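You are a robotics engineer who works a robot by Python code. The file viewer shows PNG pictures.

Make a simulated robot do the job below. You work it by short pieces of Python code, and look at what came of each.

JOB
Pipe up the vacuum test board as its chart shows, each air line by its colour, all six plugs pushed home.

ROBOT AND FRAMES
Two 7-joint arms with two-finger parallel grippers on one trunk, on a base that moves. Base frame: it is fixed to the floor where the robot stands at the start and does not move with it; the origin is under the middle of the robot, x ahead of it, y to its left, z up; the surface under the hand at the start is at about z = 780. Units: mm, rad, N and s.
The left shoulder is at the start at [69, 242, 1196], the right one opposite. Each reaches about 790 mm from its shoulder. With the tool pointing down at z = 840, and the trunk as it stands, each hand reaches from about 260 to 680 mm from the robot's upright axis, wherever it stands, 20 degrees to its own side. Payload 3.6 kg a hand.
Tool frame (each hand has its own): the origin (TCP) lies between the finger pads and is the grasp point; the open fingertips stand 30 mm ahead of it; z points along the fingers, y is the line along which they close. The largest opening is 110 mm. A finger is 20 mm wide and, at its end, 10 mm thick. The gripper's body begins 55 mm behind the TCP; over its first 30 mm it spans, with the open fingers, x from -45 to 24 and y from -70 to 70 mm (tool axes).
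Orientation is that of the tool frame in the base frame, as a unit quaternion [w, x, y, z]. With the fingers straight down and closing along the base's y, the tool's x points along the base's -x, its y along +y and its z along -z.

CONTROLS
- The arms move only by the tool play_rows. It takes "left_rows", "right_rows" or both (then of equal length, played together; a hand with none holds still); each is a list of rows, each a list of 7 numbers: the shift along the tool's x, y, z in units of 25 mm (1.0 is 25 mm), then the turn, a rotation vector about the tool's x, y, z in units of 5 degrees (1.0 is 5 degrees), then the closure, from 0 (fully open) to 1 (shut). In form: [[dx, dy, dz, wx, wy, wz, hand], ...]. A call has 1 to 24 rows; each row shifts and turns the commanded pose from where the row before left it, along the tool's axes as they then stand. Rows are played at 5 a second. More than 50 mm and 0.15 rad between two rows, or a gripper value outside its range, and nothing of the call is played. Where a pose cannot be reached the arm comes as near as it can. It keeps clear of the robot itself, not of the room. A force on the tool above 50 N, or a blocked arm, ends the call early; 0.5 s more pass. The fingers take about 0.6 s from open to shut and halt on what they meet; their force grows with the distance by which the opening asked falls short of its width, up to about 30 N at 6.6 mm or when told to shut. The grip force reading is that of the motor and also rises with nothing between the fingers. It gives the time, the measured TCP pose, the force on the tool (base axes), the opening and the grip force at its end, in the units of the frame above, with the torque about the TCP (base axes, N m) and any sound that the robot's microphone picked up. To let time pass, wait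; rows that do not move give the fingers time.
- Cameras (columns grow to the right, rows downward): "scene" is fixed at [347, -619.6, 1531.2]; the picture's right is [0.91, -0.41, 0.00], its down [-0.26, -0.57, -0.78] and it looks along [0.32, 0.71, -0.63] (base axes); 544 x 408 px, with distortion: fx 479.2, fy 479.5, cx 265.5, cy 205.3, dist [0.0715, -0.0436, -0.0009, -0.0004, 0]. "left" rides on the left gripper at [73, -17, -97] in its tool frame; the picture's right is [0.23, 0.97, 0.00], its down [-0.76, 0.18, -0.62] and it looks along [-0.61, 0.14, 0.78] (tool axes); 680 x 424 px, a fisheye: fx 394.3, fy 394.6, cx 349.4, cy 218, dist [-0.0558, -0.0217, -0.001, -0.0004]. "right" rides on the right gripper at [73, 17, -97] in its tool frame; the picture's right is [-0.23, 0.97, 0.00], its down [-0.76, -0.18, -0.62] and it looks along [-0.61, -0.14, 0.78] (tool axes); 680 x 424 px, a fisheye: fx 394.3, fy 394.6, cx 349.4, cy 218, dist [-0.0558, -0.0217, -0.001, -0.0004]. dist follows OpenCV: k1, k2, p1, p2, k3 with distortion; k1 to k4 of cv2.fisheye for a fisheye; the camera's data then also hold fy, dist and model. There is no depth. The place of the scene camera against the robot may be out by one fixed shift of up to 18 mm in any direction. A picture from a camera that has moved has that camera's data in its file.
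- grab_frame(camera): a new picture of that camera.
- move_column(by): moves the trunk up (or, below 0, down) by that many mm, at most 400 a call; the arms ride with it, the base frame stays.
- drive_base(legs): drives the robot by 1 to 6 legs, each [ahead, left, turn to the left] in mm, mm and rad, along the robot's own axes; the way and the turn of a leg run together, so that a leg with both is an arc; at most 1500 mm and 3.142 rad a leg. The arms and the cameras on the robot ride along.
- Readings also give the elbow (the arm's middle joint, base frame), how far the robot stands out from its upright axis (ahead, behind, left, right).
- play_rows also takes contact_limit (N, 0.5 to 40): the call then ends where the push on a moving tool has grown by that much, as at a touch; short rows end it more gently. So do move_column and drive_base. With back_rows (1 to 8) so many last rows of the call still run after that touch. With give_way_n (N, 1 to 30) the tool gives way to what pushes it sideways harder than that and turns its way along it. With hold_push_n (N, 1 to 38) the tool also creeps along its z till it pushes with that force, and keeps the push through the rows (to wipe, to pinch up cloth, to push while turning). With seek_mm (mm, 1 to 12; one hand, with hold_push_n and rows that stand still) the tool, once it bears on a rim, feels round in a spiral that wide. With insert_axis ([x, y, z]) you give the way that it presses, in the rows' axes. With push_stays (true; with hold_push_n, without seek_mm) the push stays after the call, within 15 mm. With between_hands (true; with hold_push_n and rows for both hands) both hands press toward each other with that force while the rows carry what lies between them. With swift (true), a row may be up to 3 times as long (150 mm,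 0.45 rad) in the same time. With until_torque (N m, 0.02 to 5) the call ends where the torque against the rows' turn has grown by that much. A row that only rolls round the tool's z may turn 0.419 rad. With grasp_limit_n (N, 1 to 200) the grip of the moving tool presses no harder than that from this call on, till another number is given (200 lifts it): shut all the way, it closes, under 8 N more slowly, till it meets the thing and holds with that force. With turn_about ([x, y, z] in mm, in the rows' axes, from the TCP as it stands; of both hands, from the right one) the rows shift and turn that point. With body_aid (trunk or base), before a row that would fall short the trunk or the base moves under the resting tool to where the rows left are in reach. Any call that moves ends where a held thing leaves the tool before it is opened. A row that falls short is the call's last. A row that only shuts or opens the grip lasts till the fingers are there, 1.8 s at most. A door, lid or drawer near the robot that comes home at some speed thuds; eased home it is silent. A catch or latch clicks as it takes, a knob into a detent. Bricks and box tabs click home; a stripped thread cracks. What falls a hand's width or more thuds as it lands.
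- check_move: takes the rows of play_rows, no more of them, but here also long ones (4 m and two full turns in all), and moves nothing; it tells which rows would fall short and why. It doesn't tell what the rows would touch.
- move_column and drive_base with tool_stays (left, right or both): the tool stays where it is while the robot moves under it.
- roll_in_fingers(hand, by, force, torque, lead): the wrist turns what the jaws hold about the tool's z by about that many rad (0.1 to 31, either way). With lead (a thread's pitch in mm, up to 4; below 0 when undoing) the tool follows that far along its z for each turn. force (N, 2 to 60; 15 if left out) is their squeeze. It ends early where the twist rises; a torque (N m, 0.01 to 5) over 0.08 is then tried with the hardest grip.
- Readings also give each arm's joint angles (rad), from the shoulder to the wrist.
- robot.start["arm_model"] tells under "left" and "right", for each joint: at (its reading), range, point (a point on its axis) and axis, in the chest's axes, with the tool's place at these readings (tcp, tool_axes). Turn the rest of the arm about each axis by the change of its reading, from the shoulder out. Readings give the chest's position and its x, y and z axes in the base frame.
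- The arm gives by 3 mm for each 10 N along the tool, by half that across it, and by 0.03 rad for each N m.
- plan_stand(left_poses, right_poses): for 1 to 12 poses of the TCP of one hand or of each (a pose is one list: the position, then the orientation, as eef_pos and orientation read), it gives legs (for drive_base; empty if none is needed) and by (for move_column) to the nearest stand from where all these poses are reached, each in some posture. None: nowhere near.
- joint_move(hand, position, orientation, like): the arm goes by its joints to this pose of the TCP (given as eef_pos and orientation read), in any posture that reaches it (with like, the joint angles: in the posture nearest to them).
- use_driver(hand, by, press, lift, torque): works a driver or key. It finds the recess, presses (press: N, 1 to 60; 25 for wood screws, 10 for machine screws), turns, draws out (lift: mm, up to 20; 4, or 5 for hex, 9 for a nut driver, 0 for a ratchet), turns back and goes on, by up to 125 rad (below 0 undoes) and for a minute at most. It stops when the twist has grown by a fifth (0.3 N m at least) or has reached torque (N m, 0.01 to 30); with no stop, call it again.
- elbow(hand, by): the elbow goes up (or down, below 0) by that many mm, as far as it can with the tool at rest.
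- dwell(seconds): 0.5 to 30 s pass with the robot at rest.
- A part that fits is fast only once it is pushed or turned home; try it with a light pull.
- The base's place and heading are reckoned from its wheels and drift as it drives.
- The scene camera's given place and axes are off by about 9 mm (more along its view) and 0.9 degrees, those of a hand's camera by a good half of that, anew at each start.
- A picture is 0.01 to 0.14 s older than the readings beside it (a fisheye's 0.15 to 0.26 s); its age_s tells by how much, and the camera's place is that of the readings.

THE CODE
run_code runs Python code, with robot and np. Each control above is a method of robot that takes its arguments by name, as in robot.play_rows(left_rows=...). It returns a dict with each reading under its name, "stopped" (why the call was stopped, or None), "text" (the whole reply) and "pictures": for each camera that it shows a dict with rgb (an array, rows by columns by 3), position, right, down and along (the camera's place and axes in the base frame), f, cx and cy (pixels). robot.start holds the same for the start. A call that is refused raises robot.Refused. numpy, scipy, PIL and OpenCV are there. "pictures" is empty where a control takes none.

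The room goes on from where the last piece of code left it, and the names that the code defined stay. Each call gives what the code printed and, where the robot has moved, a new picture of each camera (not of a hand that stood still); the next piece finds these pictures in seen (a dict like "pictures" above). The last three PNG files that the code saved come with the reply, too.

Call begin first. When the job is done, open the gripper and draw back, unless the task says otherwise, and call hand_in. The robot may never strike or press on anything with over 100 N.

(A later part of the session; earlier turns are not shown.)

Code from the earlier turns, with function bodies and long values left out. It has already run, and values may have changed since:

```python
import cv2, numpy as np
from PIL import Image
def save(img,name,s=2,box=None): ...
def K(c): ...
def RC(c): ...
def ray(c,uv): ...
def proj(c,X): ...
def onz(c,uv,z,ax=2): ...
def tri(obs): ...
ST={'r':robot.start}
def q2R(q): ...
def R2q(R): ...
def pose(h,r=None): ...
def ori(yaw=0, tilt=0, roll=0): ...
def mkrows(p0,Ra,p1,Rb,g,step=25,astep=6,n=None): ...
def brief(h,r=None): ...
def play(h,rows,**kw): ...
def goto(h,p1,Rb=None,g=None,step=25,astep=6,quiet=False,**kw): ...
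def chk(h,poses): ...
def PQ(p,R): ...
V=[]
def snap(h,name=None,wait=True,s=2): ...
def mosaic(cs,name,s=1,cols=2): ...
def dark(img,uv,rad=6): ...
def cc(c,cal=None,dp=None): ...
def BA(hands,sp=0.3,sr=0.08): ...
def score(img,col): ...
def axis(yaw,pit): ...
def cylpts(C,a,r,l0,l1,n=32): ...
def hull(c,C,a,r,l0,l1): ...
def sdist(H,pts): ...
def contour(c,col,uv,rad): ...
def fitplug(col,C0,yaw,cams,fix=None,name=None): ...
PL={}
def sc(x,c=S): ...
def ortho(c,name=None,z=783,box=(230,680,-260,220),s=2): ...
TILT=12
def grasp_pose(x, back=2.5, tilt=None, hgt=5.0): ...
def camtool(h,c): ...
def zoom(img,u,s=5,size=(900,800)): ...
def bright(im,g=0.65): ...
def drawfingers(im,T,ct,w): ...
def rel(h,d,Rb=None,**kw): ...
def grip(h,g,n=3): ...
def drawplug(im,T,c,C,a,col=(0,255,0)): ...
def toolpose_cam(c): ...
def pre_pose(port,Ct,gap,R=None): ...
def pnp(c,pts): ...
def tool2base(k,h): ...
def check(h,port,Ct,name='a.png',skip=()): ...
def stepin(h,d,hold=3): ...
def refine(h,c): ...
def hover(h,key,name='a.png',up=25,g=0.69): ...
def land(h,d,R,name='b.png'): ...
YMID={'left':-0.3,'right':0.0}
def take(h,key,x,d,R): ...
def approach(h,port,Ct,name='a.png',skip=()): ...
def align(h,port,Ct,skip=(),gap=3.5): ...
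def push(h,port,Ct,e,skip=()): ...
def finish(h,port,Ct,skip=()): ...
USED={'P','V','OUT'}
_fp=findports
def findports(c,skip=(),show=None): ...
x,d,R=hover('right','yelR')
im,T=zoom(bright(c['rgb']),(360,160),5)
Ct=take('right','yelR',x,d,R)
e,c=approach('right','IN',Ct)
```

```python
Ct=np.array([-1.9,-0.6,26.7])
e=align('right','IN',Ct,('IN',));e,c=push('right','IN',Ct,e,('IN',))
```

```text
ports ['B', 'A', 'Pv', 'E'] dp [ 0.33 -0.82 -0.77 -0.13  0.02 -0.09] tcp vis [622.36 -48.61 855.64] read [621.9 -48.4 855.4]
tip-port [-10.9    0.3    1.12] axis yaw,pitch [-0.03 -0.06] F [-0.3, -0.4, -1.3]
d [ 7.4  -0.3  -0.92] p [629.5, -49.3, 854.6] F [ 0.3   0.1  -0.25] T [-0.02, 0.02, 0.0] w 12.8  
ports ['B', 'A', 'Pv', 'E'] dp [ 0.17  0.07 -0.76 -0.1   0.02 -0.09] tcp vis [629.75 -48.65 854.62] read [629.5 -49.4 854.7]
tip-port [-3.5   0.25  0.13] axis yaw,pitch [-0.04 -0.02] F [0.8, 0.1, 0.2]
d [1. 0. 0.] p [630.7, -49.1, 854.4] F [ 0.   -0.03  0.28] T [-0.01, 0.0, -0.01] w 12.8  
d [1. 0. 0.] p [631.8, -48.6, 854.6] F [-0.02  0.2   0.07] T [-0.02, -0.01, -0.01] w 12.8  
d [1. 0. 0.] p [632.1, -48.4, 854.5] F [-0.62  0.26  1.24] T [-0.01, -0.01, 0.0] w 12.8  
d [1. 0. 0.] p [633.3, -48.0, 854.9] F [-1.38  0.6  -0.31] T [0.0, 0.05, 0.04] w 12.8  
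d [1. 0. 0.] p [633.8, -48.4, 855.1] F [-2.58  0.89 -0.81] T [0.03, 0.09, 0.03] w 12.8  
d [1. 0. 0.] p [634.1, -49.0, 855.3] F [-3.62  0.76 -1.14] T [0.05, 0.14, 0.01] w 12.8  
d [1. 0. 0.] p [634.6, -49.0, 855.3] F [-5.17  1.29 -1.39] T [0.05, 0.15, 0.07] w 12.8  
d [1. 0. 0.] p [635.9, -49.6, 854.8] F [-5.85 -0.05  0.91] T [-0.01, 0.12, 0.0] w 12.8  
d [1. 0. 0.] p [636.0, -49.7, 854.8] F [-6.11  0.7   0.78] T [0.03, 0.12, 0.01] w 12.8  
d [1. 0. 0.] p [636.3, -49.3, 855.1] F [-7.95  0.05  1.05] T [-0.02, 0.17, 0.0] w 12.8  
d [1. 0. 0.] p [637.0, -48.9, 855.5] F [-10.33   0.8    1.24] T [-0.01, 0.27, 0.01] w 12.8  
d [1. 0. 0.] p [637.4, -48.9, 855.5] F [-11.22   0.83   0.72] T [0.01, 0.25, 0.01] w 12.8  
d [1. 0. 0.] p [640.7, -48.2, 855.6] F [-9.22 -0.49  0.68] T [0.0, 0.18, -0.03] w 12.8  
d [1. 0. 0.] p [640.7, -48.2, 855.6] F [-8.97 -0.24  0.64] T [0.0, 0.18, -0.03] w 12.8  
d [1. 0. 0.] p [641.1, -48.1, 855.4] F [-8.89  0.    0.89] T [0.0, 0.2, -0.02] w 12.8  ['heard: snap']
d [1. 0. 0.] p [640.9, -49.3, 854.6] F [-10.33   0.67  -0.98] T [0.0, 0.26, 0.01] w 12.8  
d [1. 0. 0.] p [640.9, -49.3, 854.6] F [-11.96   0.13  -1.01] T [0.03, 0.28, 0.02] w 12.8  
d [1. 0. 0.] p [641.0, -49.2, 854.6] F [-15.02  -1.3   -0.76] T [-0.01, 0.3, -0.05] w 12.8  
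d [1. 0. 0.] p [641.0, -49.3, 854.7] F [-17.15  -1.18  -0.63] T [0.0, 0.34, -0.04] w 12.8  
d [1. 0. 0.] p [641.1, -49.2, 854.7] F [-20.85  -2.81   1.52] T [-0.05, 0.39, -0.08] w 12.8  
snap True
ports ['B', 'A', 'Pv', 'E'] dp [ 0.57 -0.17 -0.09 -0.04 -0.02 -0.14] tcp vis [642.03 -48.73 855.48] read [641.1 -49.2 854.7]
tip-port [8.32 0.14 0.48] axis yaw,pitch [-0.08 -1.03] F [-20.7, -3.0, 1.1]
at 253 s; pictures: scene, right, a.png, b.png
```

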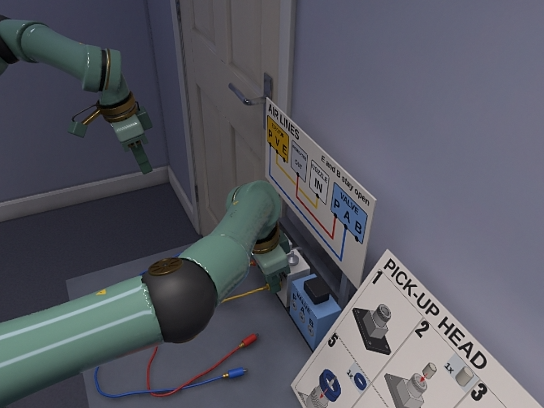

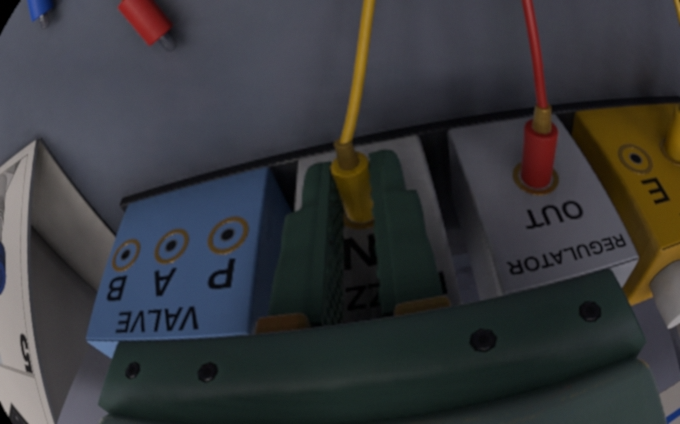

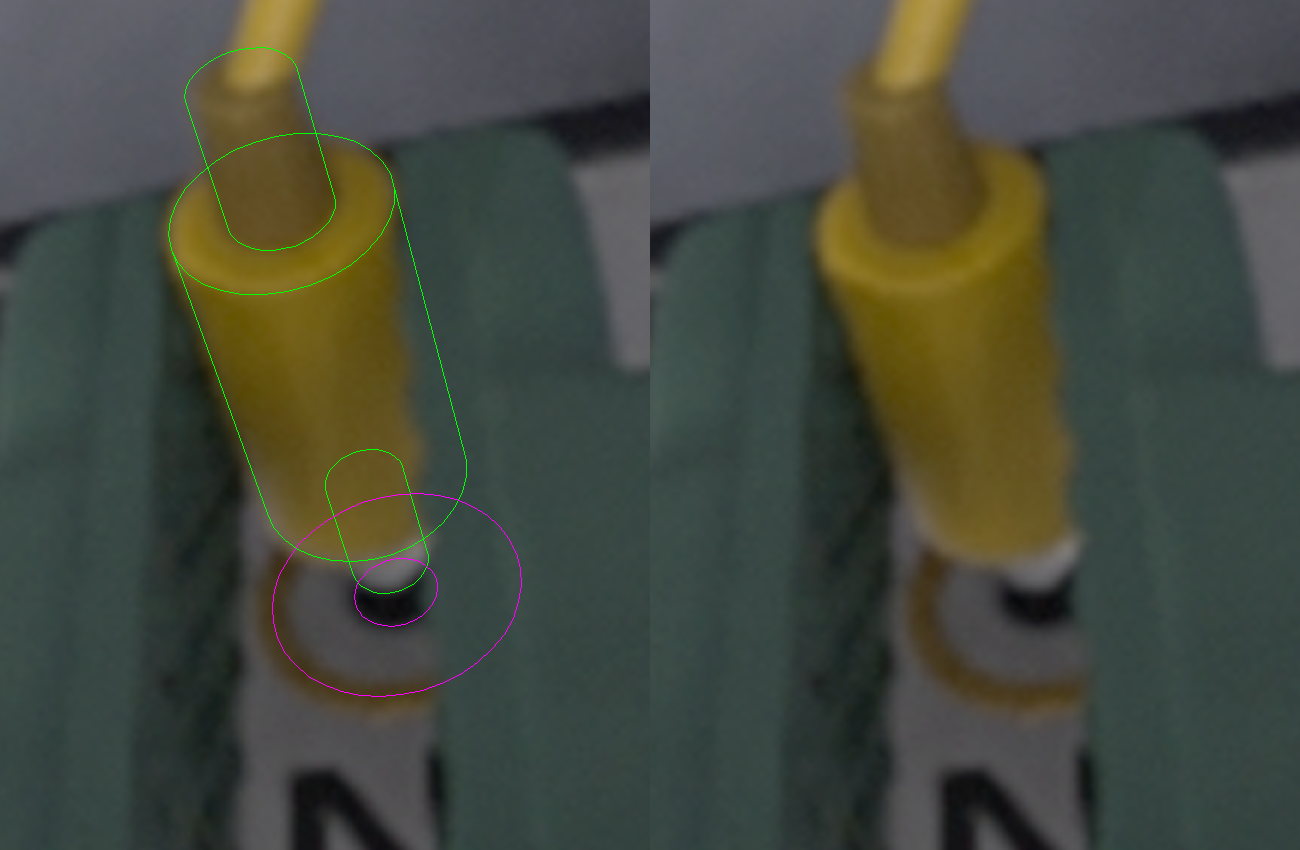

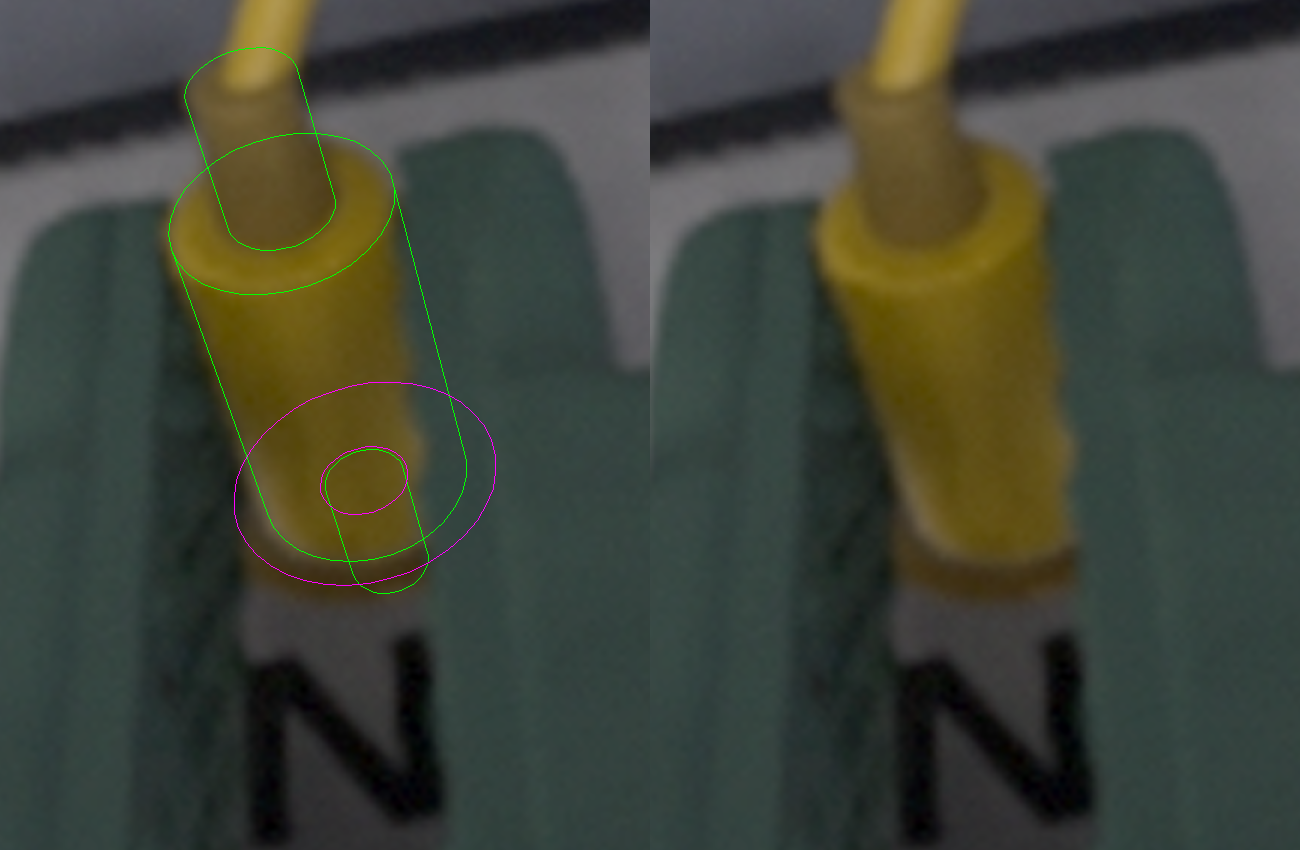

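```python
USED.add('IN')
c=finish('right','IN',Ct)
goto('right',(560,-110,900),ori(5,TILT),g=0.69);c=snap('right','b.png')
PL['redR']=fitplug('r',PL['redR'][:3],11,[cc(c)],fix={2:786.6,4:0,5:6.8,6:25})
x,d,R=hover('right','redR')
```

```text
d [-1.5  0.   0. ] p [641.0, -49.2, 854.6] F [-17.72  -1.26   0.96] T [-0.02, 0.31, -0.07] w 12.8  
d [-1.5  0.   0. ] p [641.0, -49.3, 854.6] F [-13.98   0.43  -1.45] T [0.03, 0.32, 0.02] w 12.8  
d [-1.5  0.   0. ] p [640.9, -49.3, 854.6] F [-11.7    0.32  -1.34] T [0.02, 0.28, 0.03] w 12.8  
d [-1.5  0.   0. ] p [640.8, -49.3, 854.4] F [-6.25  0.8   0.49] T [0.04, 0.12, -0.01] w 12.8  
d [-1.5  0.   0. ] p [640.7, -49.3, 854.4] F [-4.42  0.71 -1.79] T [0.02, 0.11, 0.04] w 12.8  
d [-0.7  0.   0. ] p [640.7, -49.4, 854.3] F [-1.3   2.3  -1.53] T [0.06, 0.08, 0.07] w 12.8  
d [-0.7  0.   0. ] p [640.5, -49.4, 854.2] F [1.32 1.8  0.97] T [0.07, -0.06, 0.03] w 12.8  
d [-0.7  0.   0. ] p [640.5, -49.4, 854.2] F [1.96 2.03 0.62] T [0.03, -0.05, 0.04] w 12.8  
d [-0.7  0.   0. ] p [640.5, -49.4, 854.1] F [3.68 1.44 1.29] T [0.02, -0.12, 0.04] w 12.8  
ports ['B', 'A', 'Pv', 'E'] dp [ 0.5  -0.4   0.33 -0.08 -0.04 -0.06] tcp vis [641.34 -48.79 854.93] read [640.5 -49.4 854.1]
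tip-port [8.28 0.19 0.64] axis yaw,pitch [0.03 0.38] F [3.5, 1.2, 0.8]
d [1.5 0.  0. ] p [640.5, -49.4, 854.1] F [1.65 1.66 1.34] T [0.03, -0.09, 0.04] w 12.8  
right t 263.2 p [641.  -49.7 854.2] z [ 0.2   0.01 -0.98] y [-0.    1.    0.01] F [-0.3, -0.4, 0.4] T [0.01, 0.0, 0.03] w 19.8 g 0.0 stop: None
right t 265.1 p [632.9 -48.6 889.3] z [ 0.2   0.01 -0.98] y [-0.    1.    0.01] F [-0.3, -0.4, 0.2] T [-0.04, 0.0, 0.02] w 19.8 g 0.0 stop: None
right t 265.9 p [601.5 -48.6 921.1] z [ 0.2   0.01 -0.98] y [-0.    1.    0.01] F [0.8, -1.2, -0.6] T [-0.01, -0.01, 0.01] w 19.8 g 0.0 stop: None
right t 267.7 p [ 559.7 -111.6  899.1] z [ 0.21  0.02 -0.98] y [-0.09  1.    0.  ] F [0.3, 0.4, 0.2] T [0.04, 0.02, 0.0] w 33.6 g 0.0 stop: None
r 1 [ 567.21 -116.8   786.6    13.92    0.      6.8    25.  ] med 0.2
r 1 [ 566.69 -118.08  786.6    14.04    0.      6.8    25.  ] med 0.41
was [ 567.21 -116.8   786.6    13.92]
to go [ -2.19  -2.15 -25.82] tcp vis [ 561.41 -117.79  836.87] read [ 560.4 -118.1  836. ]
at 270 s; pictures: scene, right, c.png, b.png, a.png
```

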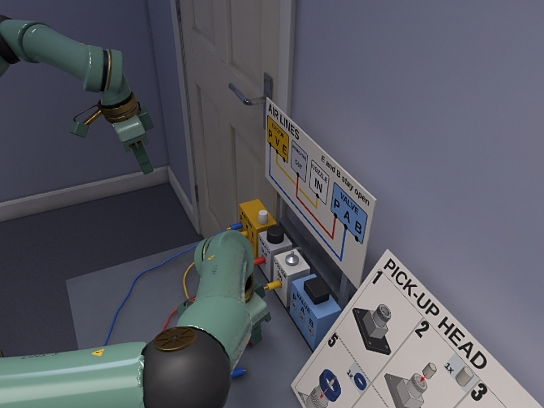

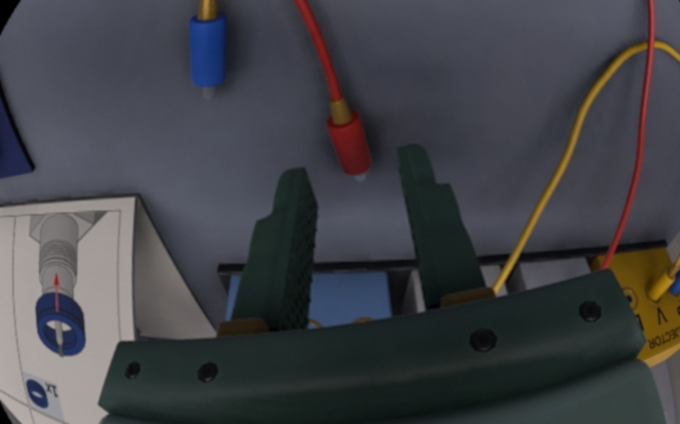

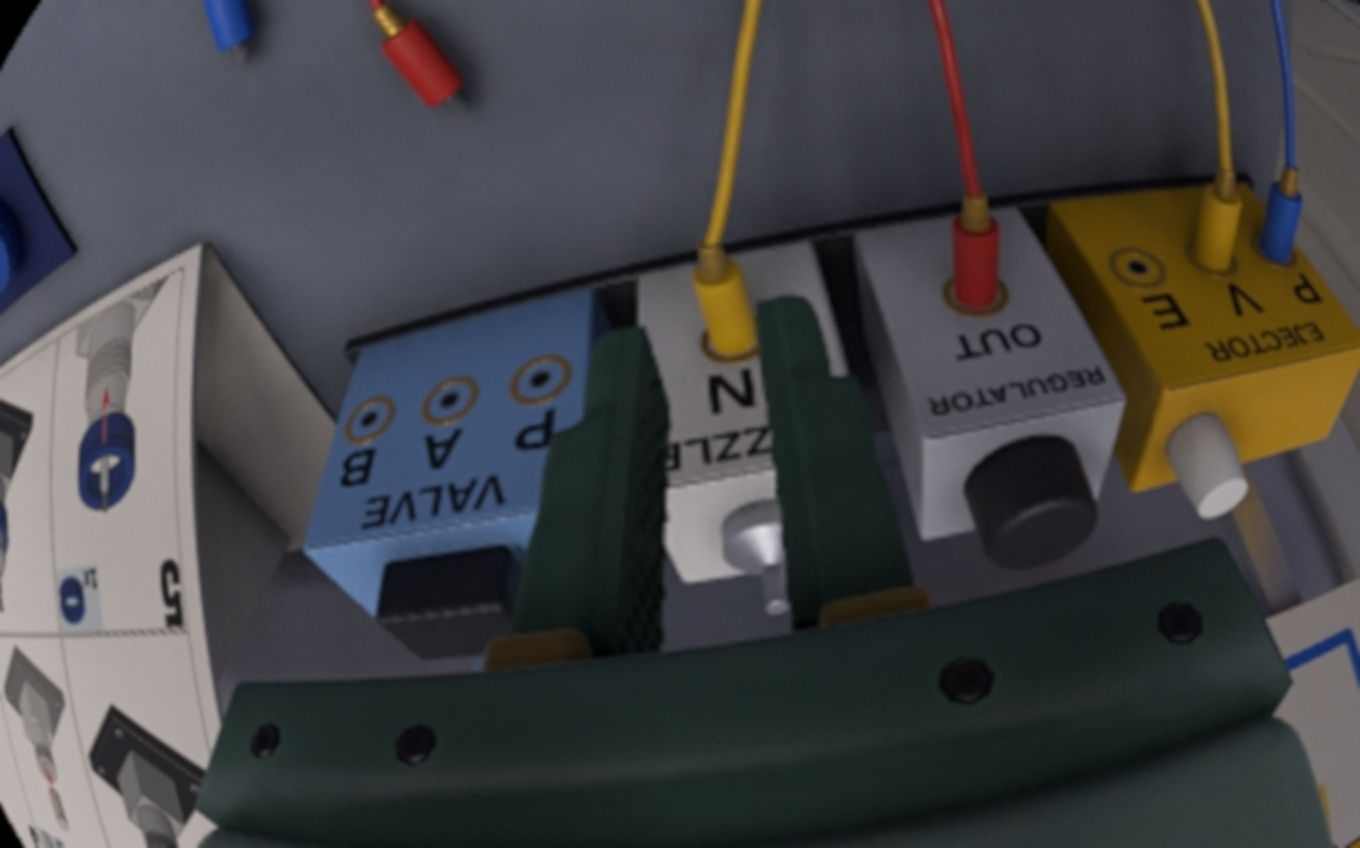

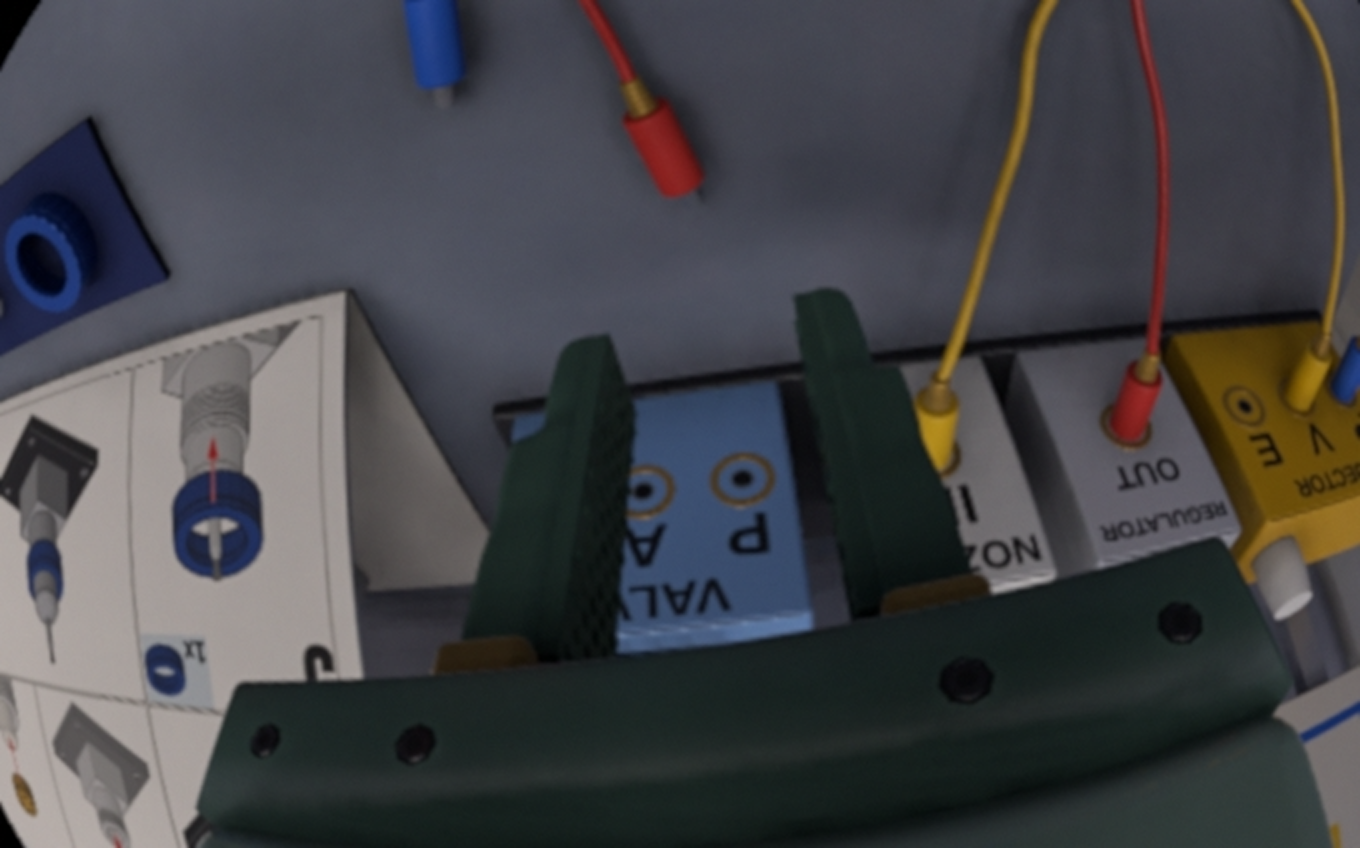

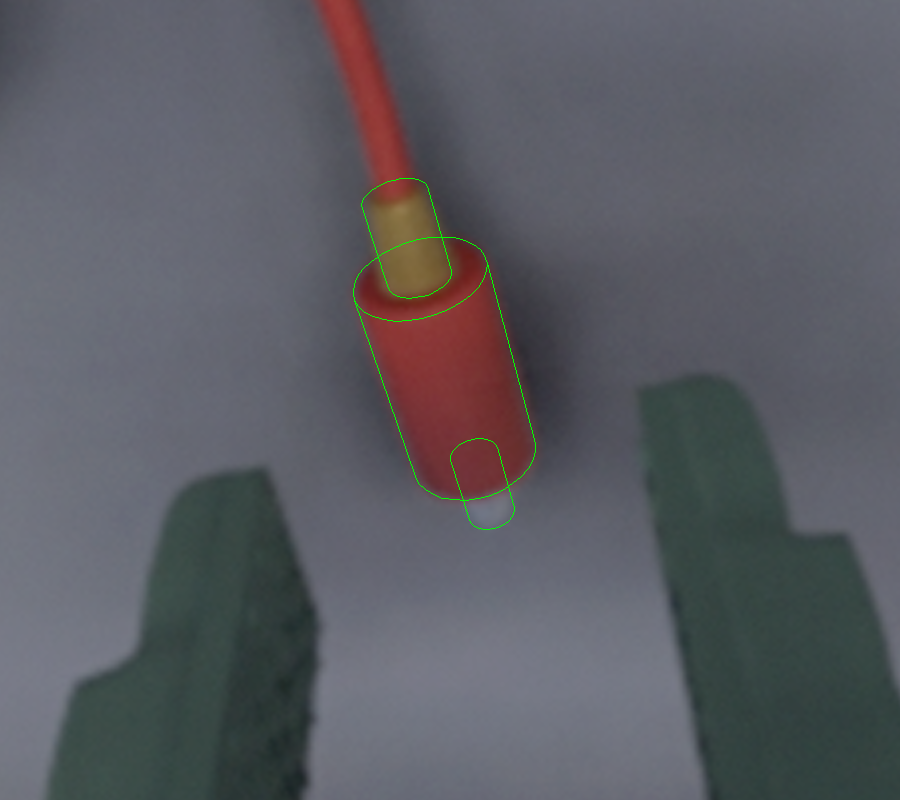

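```python
Ct=take('right','redR',x,d+np.array([0,0.6,0]),R);print(Ct)
e,c=approach('right','Pv',Ct,skip=('Pv',))
```

```text
right t 272.4 p [ 559.4 -119.9  811.6] z [ 0.2   0.05 -0.98] y [-0.24  0.97 -0.  ] F [-1.6, -0.9, 1.6] T [0.01, 0.07, 0.02] w 33.4 g 0.1 stop: stopped in row 7 (right hand): the force on the tool changed by as much as was asked; the commanded pose now lies on the row's line, as far along as the tool got
r 1 [ 565.74 -117.06  786.6    14.89    0.      6.8    25.  ] med 0.39
in tool at touch [-1.22  0.26 25.94] [-0.98  0.02  0.2 ] tcp [ 559.48 -118.88  811.74]
right t 274.1 p [ 559.2 -120.   812.5] z [ 0.2   0.06 -0.98] y [-0.24  0.97  0.01] F [-0.1, -0.1, -0.4] T [0.03, -0.03, -0.04] w 12.5 g 30.1 stop: None
in tool at grip [ 0.08  0.32 26.45]
right t 275.9 p [ 558.1 -118.9  855.6] z [ 0.2   0.06 -0.98] y [-0.24  0.97  0.01] F [-0.4, 0.3, 0.5] T [0.0, 0.01, -0.04] w 12.5 g 30.1 stop: None
[-1.22 -0.6  26.8 ]
right t 277.6 p [ 598.3 -110.1  857.7] z [ 0.21 -0.01 -0.98] y [-0.    1.   -0.01] F [-1.2, 0.6, 0.7] T [-0.01, 0.01, 0.03] w 12.5 g 30.7 stop: None
ports ['B'] dp [-0.18 -0.12 -0.14 -0.    0.02 -0.01] tcp vis [ 622.19 -110.67  853.93] read [ 622.7 -109.9  852.6]
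tip-port [-11.56  -0.77  -0.99] axis yaw,pitch [-0.15 -0.14] F [0.2, -0.1, 0.0]
at 279 s; pictures: scene, right, b.png, a.png
```

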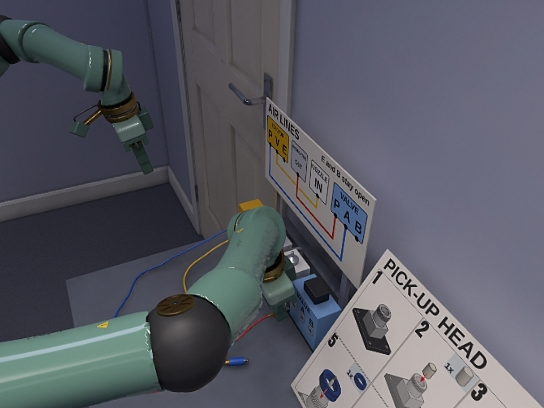

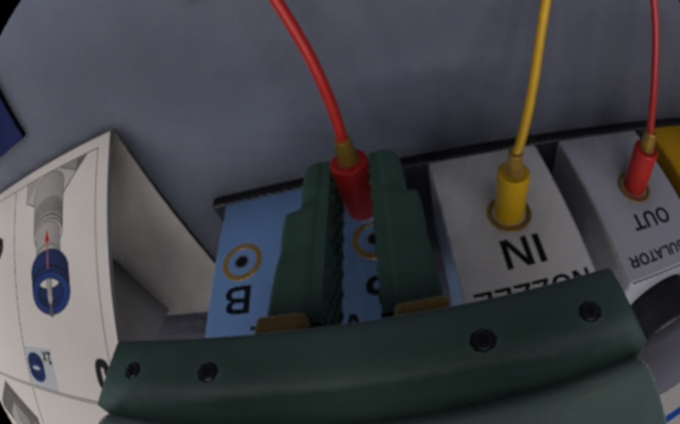

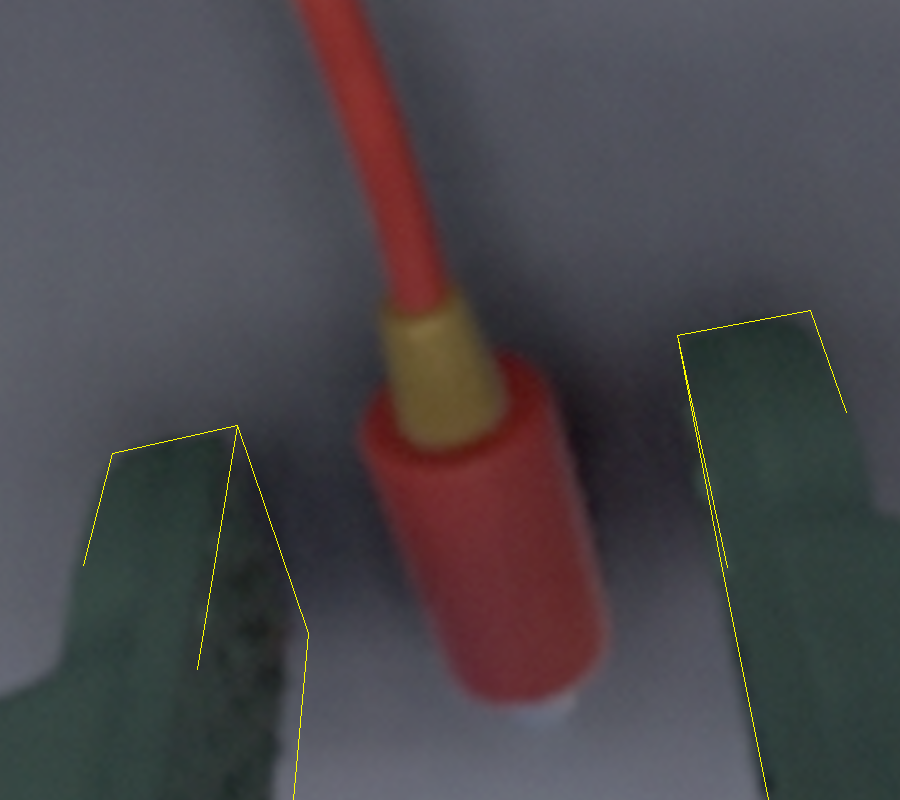

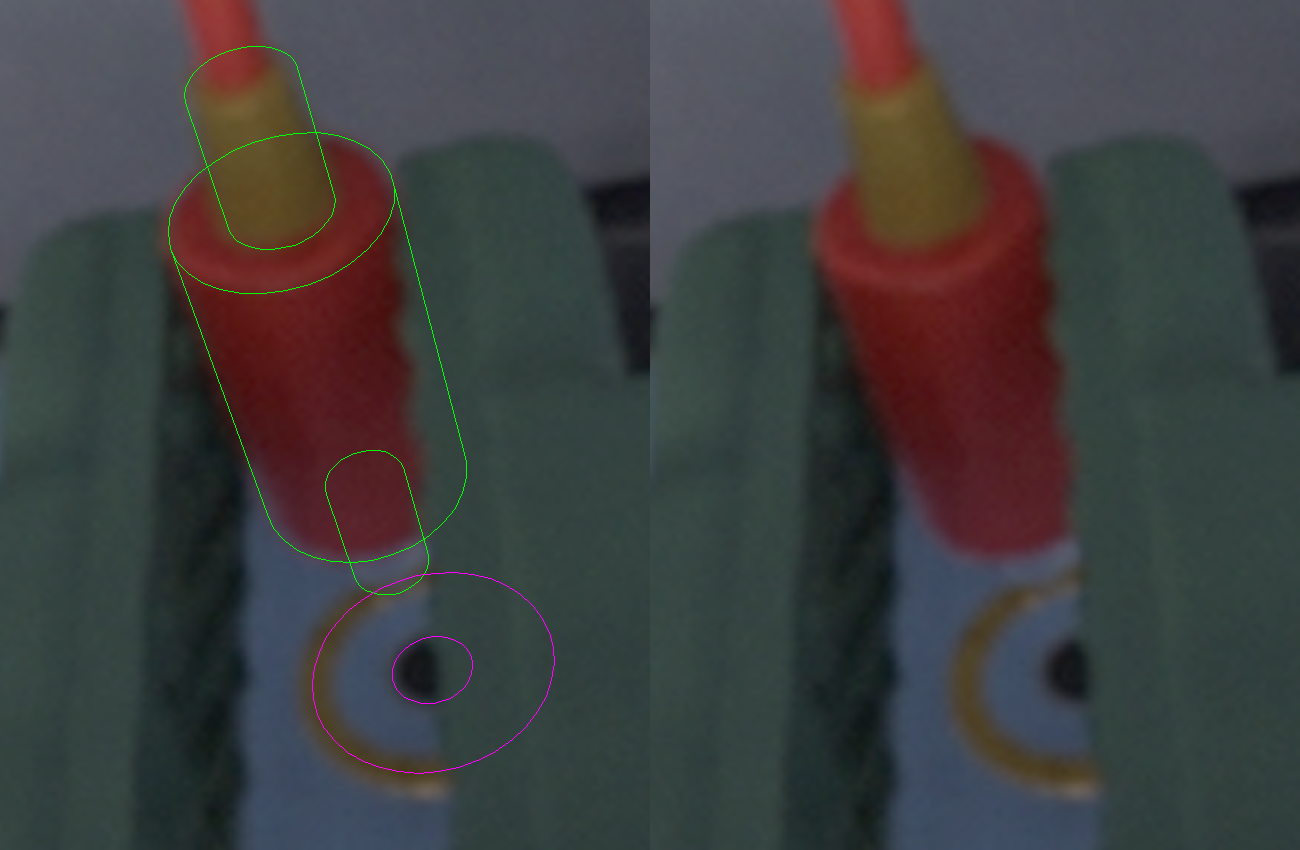

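```python
Ct=np.array([-1.1,-0.7,27.0])
e=align('right','Pv',Ct,('Pv',));e,c=push('right','Pv',Ct,e,('Pv',))
```

```text
ports ['B'] dp [-0.16 -0.11 -0.12 -0.    0.02 -0.01] tcp vis [ 622.22 -110.77  853.96] read [ 622.8 -109.9  852.7]
tip-port [-11.61  -0.97  -1.18] axis yaw,pitch [-0.16 -0.13] F [0.9, 0.4, 0.1]
d [8.11 0.97 1.38] p [630.2, -109.3, 854.9] F [ 0.26 -0.25 -0.16] T [-0.03, -0.01, -0.01] w 12.5  
ports ['B'] dp [-0.   -1.11  0.54 -0.05 -0.03 -0.04] tcp vis [ 630.47 -109.31  855.02] read [ 630.1 -109.3  854.9]
tip-port [-3.33  0.5  -0.09] axis yaw,pitch [-0.14 -0.07] F [-0.1, -0.5, -1.0]
d [ 0.   -0.5   0.29] p [630.1, -109.4, 854.9] F [ 0.02 -0.08  0.23] T [0.0, -0.03, 0.0] w 12.4  
ports ['B'] dp [-0.01 -1.09  0.52 -0.05 -0.02 -0.04] tcp vis [ 630.46 -109.29  855.  ] read [ 630.1 -109.4  854.9]
tip-port [-3.34  0.52 -0.11] axis yaw,pitch [-0.14 -0.07] F [-0.3, -0.6, 0.2]
d [1. 0. 0.] p [632.6, -110.1, 854.4] F [ 0.08 -0.14  0.11] T [-0.02, -0.04, 0.04] w 12.4  
d [1. 0. 0.] p [631.8, -109.4, 854.8] F [ 0.41 -0.53 -0.42] T [0.0, -0.02, 0.04] w 12.4  
d [1. 0. 0.] p [634.0, -110.0, 855.0] F [-0.77 -0.16 -0.9 ] T [0.0, 0.04, -0.02] w 12.4  
d [1. 0. 0.] p [634.6, -110.1, 855.4] F [-2.25  0.72 -1.01] T [0.04, 0.1, 0.02] w 12.4  
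d [1. 0. 0.] p [635.1, -110.1, 855.4] F [-3.26  1.36 -1.36] T [0.03, 0.09, 0.04] w 12.4  
d [1. 0. 0.] p [635.3, -109.0, 855.1] F [-3.89  0.65 -1.05] T [-0.02, 0.13, -0.04] w 12.4  
d [1. 0. 0.] p [636.4, -108.4, 854.1] F [-4.96  0.06 -1.16] T [-0.02, 0.16, -0.02] w 12.4  
d [1. 0. 0.] p [636.9, -108.4, 854.1] F [-6.48 -0.26 -0.92] T [-0.04, 0.16, -0.01] w 12.4  
d [1. 0. 0.] p [638.1, -110.0, 856.8] F [-7.94  1.   -0.89] T [-0.02, 0.18, 0.03] w 12.4  
d [1. 0. 0.] p [638.4, -110.0, 856.8] F [-9.46  0.73 -1.11] T [0.03, 0.26, 0.05] w 12.4  
d [1. 0. 0.] p [638.1, -109.0, 855.7] F [-10.11   1.24  -0.8 ] T [0.07, 0.3, 0.02] w 12.4  
d [1. 0. 0.] p [638.5, -108.9, 855.8] F [-11.71  -1.16  -0.52] T [-0.01, 0.33, -0.01] w 12.4  
d [1. 0. 0.] p [641.2, -109.1, 855.2] F [-8.84 -0.23  0.97] T [-0.03, 0.17, -0.05] w 12.4  ['heard: snap']
d [1. 0. 0.] p [641.5, -109.1, 855.2] F [-8.84  0.08 -0.89] T [0.06, 0.24, 0.04] w 12.4  
d [1. 0. 0.] p [643.2, -109.4, 855.3] F [-9.01  0.49 -0.49] T [0.03, 0.23, 0.04] w 12.4  
d [1. 0. 0.] p [643.3, -109.4, 855.4] F [-11.85   0.63  -0.65] T [0.04, 0.29, 0.04] w 12.4  
d [1. 0. 0.] p [643.4, -109.4, 855.4] F [-14.62  -0.97  -0.14] T [0.01, 0.31, 0.01] w 12.4  
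d [1. 0. 0.] p [643.4, -109.4, 855.5] F [-16.85  -0.78   0.16] T [0.02, 0.34, 0.0] w 12.4  
d [1. 0. 0.] p [643.5, -109.4, 855.5] F [-20.41  -1.73   0.26] T [-0.05, 0.41, 0.0] w 12.4  
snap True
ports ['B'] dp [ 0.29 -0.08  0.41 -0.02 -0.03  0.01] tcp vis [ 642.48 -109.28  856.19] read [ 643.5 -109.4  855.6]
tip-port [8.06 0.46 0.42] axis yaw,pitch [-0.15 -1.42] F [-20.8, -2.3, 0.1]
at 300 s; pictures: scene, right, a.png, b.png
```

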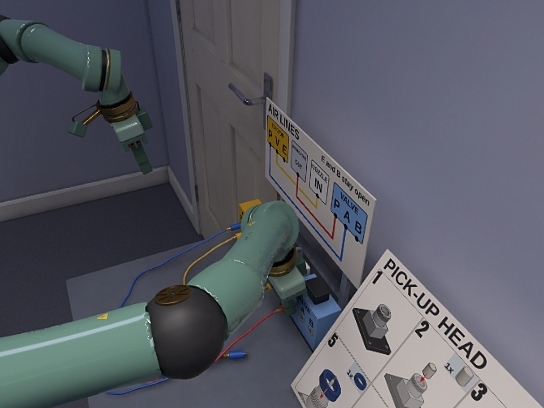

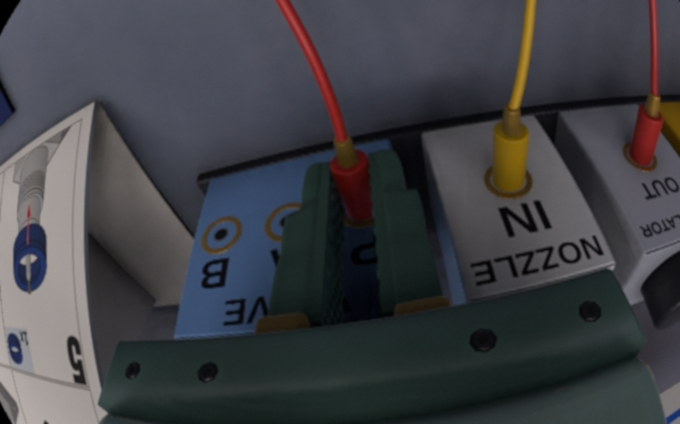

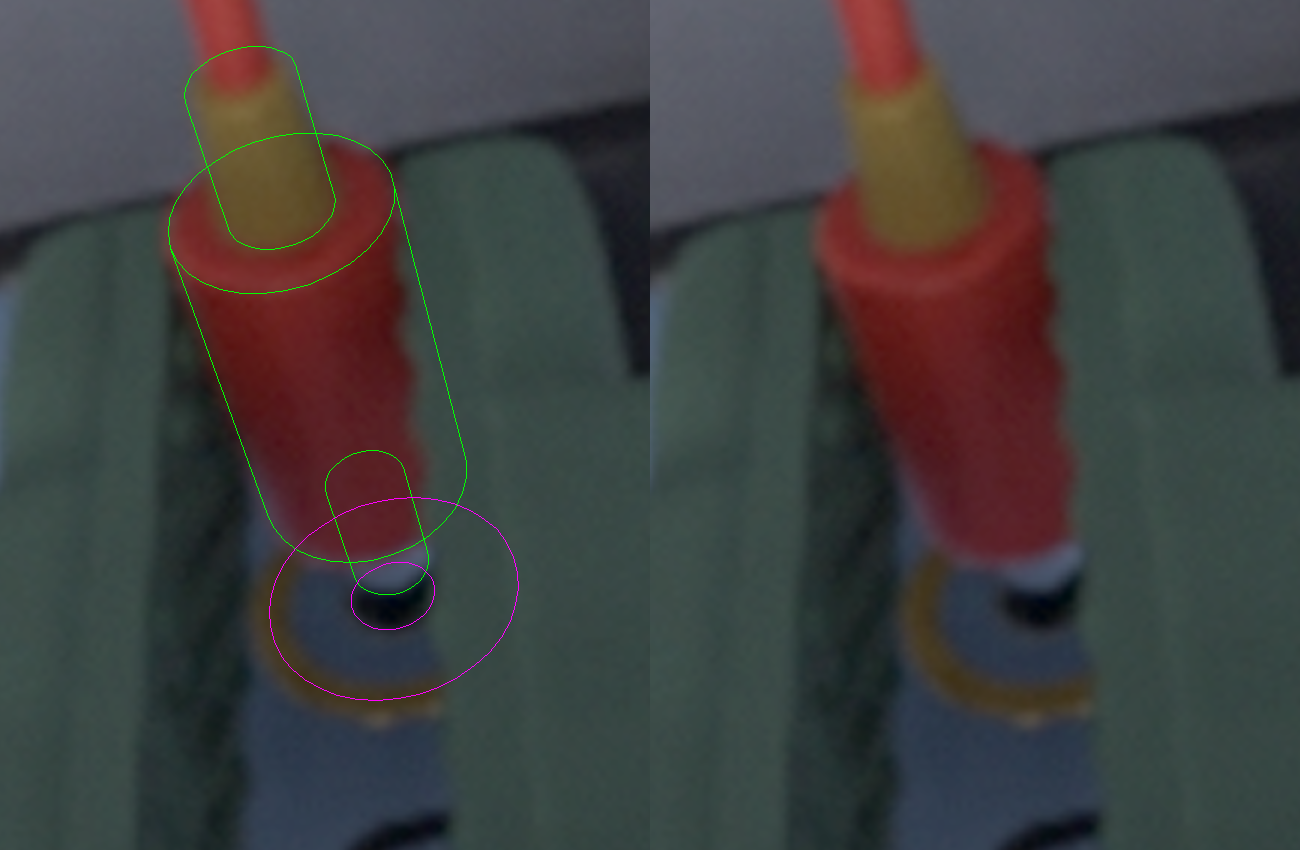

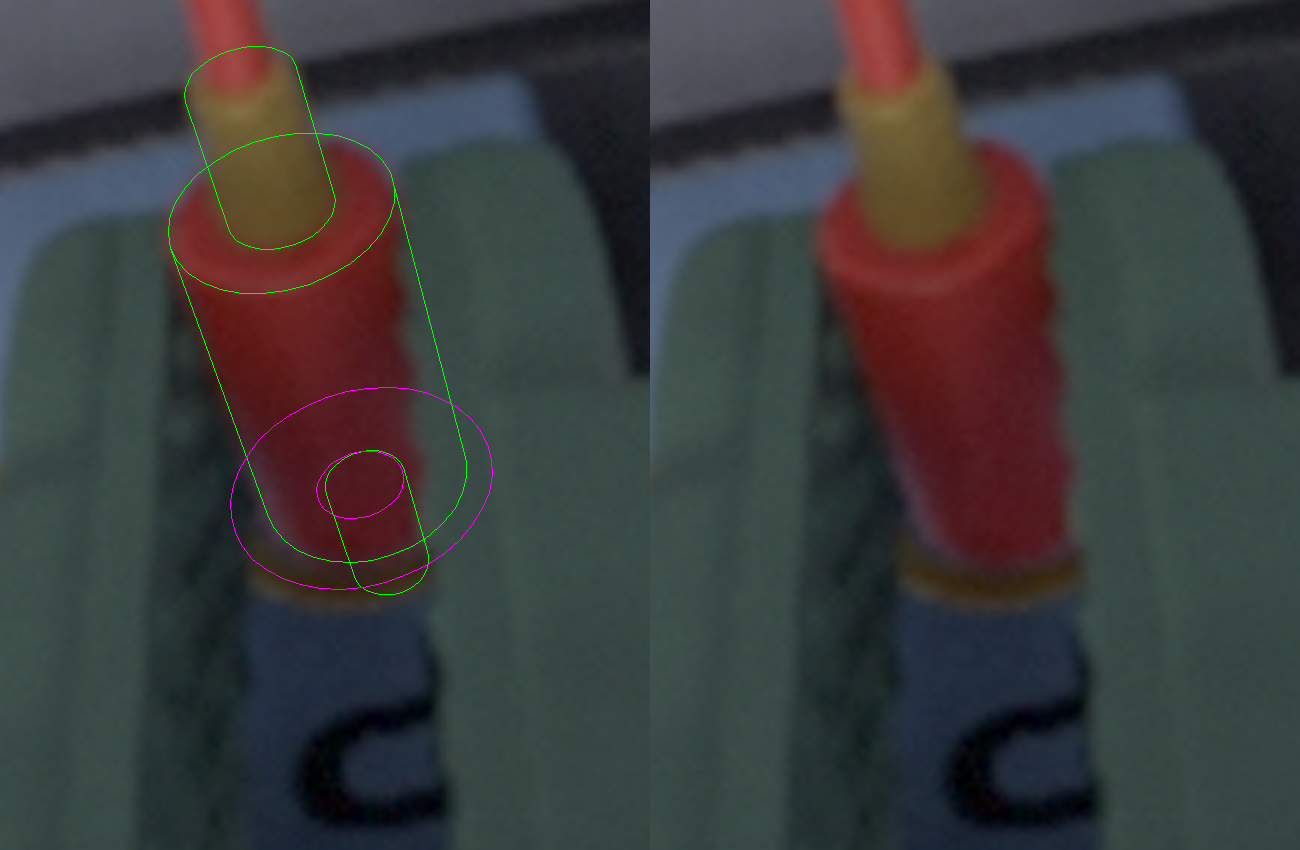

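```python
USED.add('Pv')
c=finish('right','Pv',Ct)
goto('right',(500,-140,920),ori(0,5),g=0.69);c=snap('right','b.png');ortho(cc(c),'a.png')
goto('right',(510,-140,890),ori(-20,TILT));c2=snap('right')
PL['blueR']=fitplug('b',[530,-140,786.6],-20,[cc(c),cc(c2)],fix={5:6.8,6:25},name='c.png')
```

```text
d [-1.5  0.   0. ] p [643.4, -109.4, 855.4] F [-15.74  -0.86  -0.31] T [-0.02, 0.34, 0.02] w 12.4  
d [-1.5  0.   0. ] p [643.4, -109.3, 855.4] F [-12.53  -1.56  -0.75] T [0.0, 0.3, -0.01] w 12.4  
d [-1.5  0.   0. ] p [643.3, -109.4, 855.3] F [-10.17  -0.27  -1.02] T [0.01, 0.19, 0.05] w 12.4  
d [-1.5  0.   0. ] p [643.2, -109.4, 855.2] F [-4.21  0.92 -1.41] T [-0.01, 0.14, 0.01] w 12.4  
d [-0.7  0.   0. ] p [643.1, -109.4, 855.1] F [-1.78  0.33 -1.03] T [0.01, 0.08, -0.01] w 12.4  
d [-0.7  0.   0. ] p [643.1, -109.4, 855.1] F [-2.45  0.14 -1.21] T [0.0, 0.11, -0.03] w 12.4  
d [-0.7  0.   0. ] p [643.0, -109.5, 855.1] F [ 1.43  1.36 -1.17] T [0.03, -0.02, 0.03] w 12.4  
d [-0.7  0.   0. ] p [643.0, -109.5, 855.1] F [ 2.34  1.39 -1.06] T [0.04, -0.04, 0.03] w 12.4  
ports ['B'] dp [-0.2  -0.84  0.17 -0.03  0.   -0.04] tcp vis [ 642.49 -109.74  855.32] read [ 643.  -109.5  855.1]
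tip-port [8.66 0.1  0.18] axis yaw,pitch [-0.15 -0.13] F [1.5, 1.9, -1.6]
d [1.5 0.  0. ] p [643.1, -109.4, 855.1] F [-0.86 -0.02 -0.77] T [0.02, 0.09, 0.0] w 12.4  
right t 309.9 p [ 643.3 -109.8  854.9] z [ 0.2   0.   -0.98] y [0. 1. 0.] F [0.0, -0.4, 0.1] T [-0.02, 0.0, -0.03] w 19.6 g 0.0 stop: None
right t 311.9 p [ 635.3 -109.1  890.6] z [ 0.2   0.   -0.98] y [0. 1. 0.] F [-0.2, 0.2, 0.3] T [-0.03, -0.06, -0.01] w 19.6 g 0.0 stop: None
right t 312.7 p [ 605.9 -110.1  920.5] z [ 0.21 -0.   -0.98] y [ 0.  1. -0.] F [0.0, -0.4, 0.6] T [0.02, 0.04, -0.04] w 19.6 g 0.1 stop: None
right t 314.6 p [ 499. -140.  920.] z [ 0.09 -0.   -1.  ] y [ 0.  1. -0.] F [-0.2, 0.2, 0.0] T [-0.01, 0.0, -0.02] w 33.7 g 0.0 stop: None
right t 316.3 p [ 509.7 -139.3  889.9] z [ 0.2  -0.07 -0.98] y [ 0.34  0.94 -0.  ] F [0.2, 0.3, -0.1] T [0.01, -0.01, 0.0] w 33.7 g 0.0 stop: None
b 2 [ 528.76 -137.22  797.31  -11.48  -34.1     6.8    25.  ] med 0.7
at 317 s; pictures: scene, right, b.png, a.png, c.png
```

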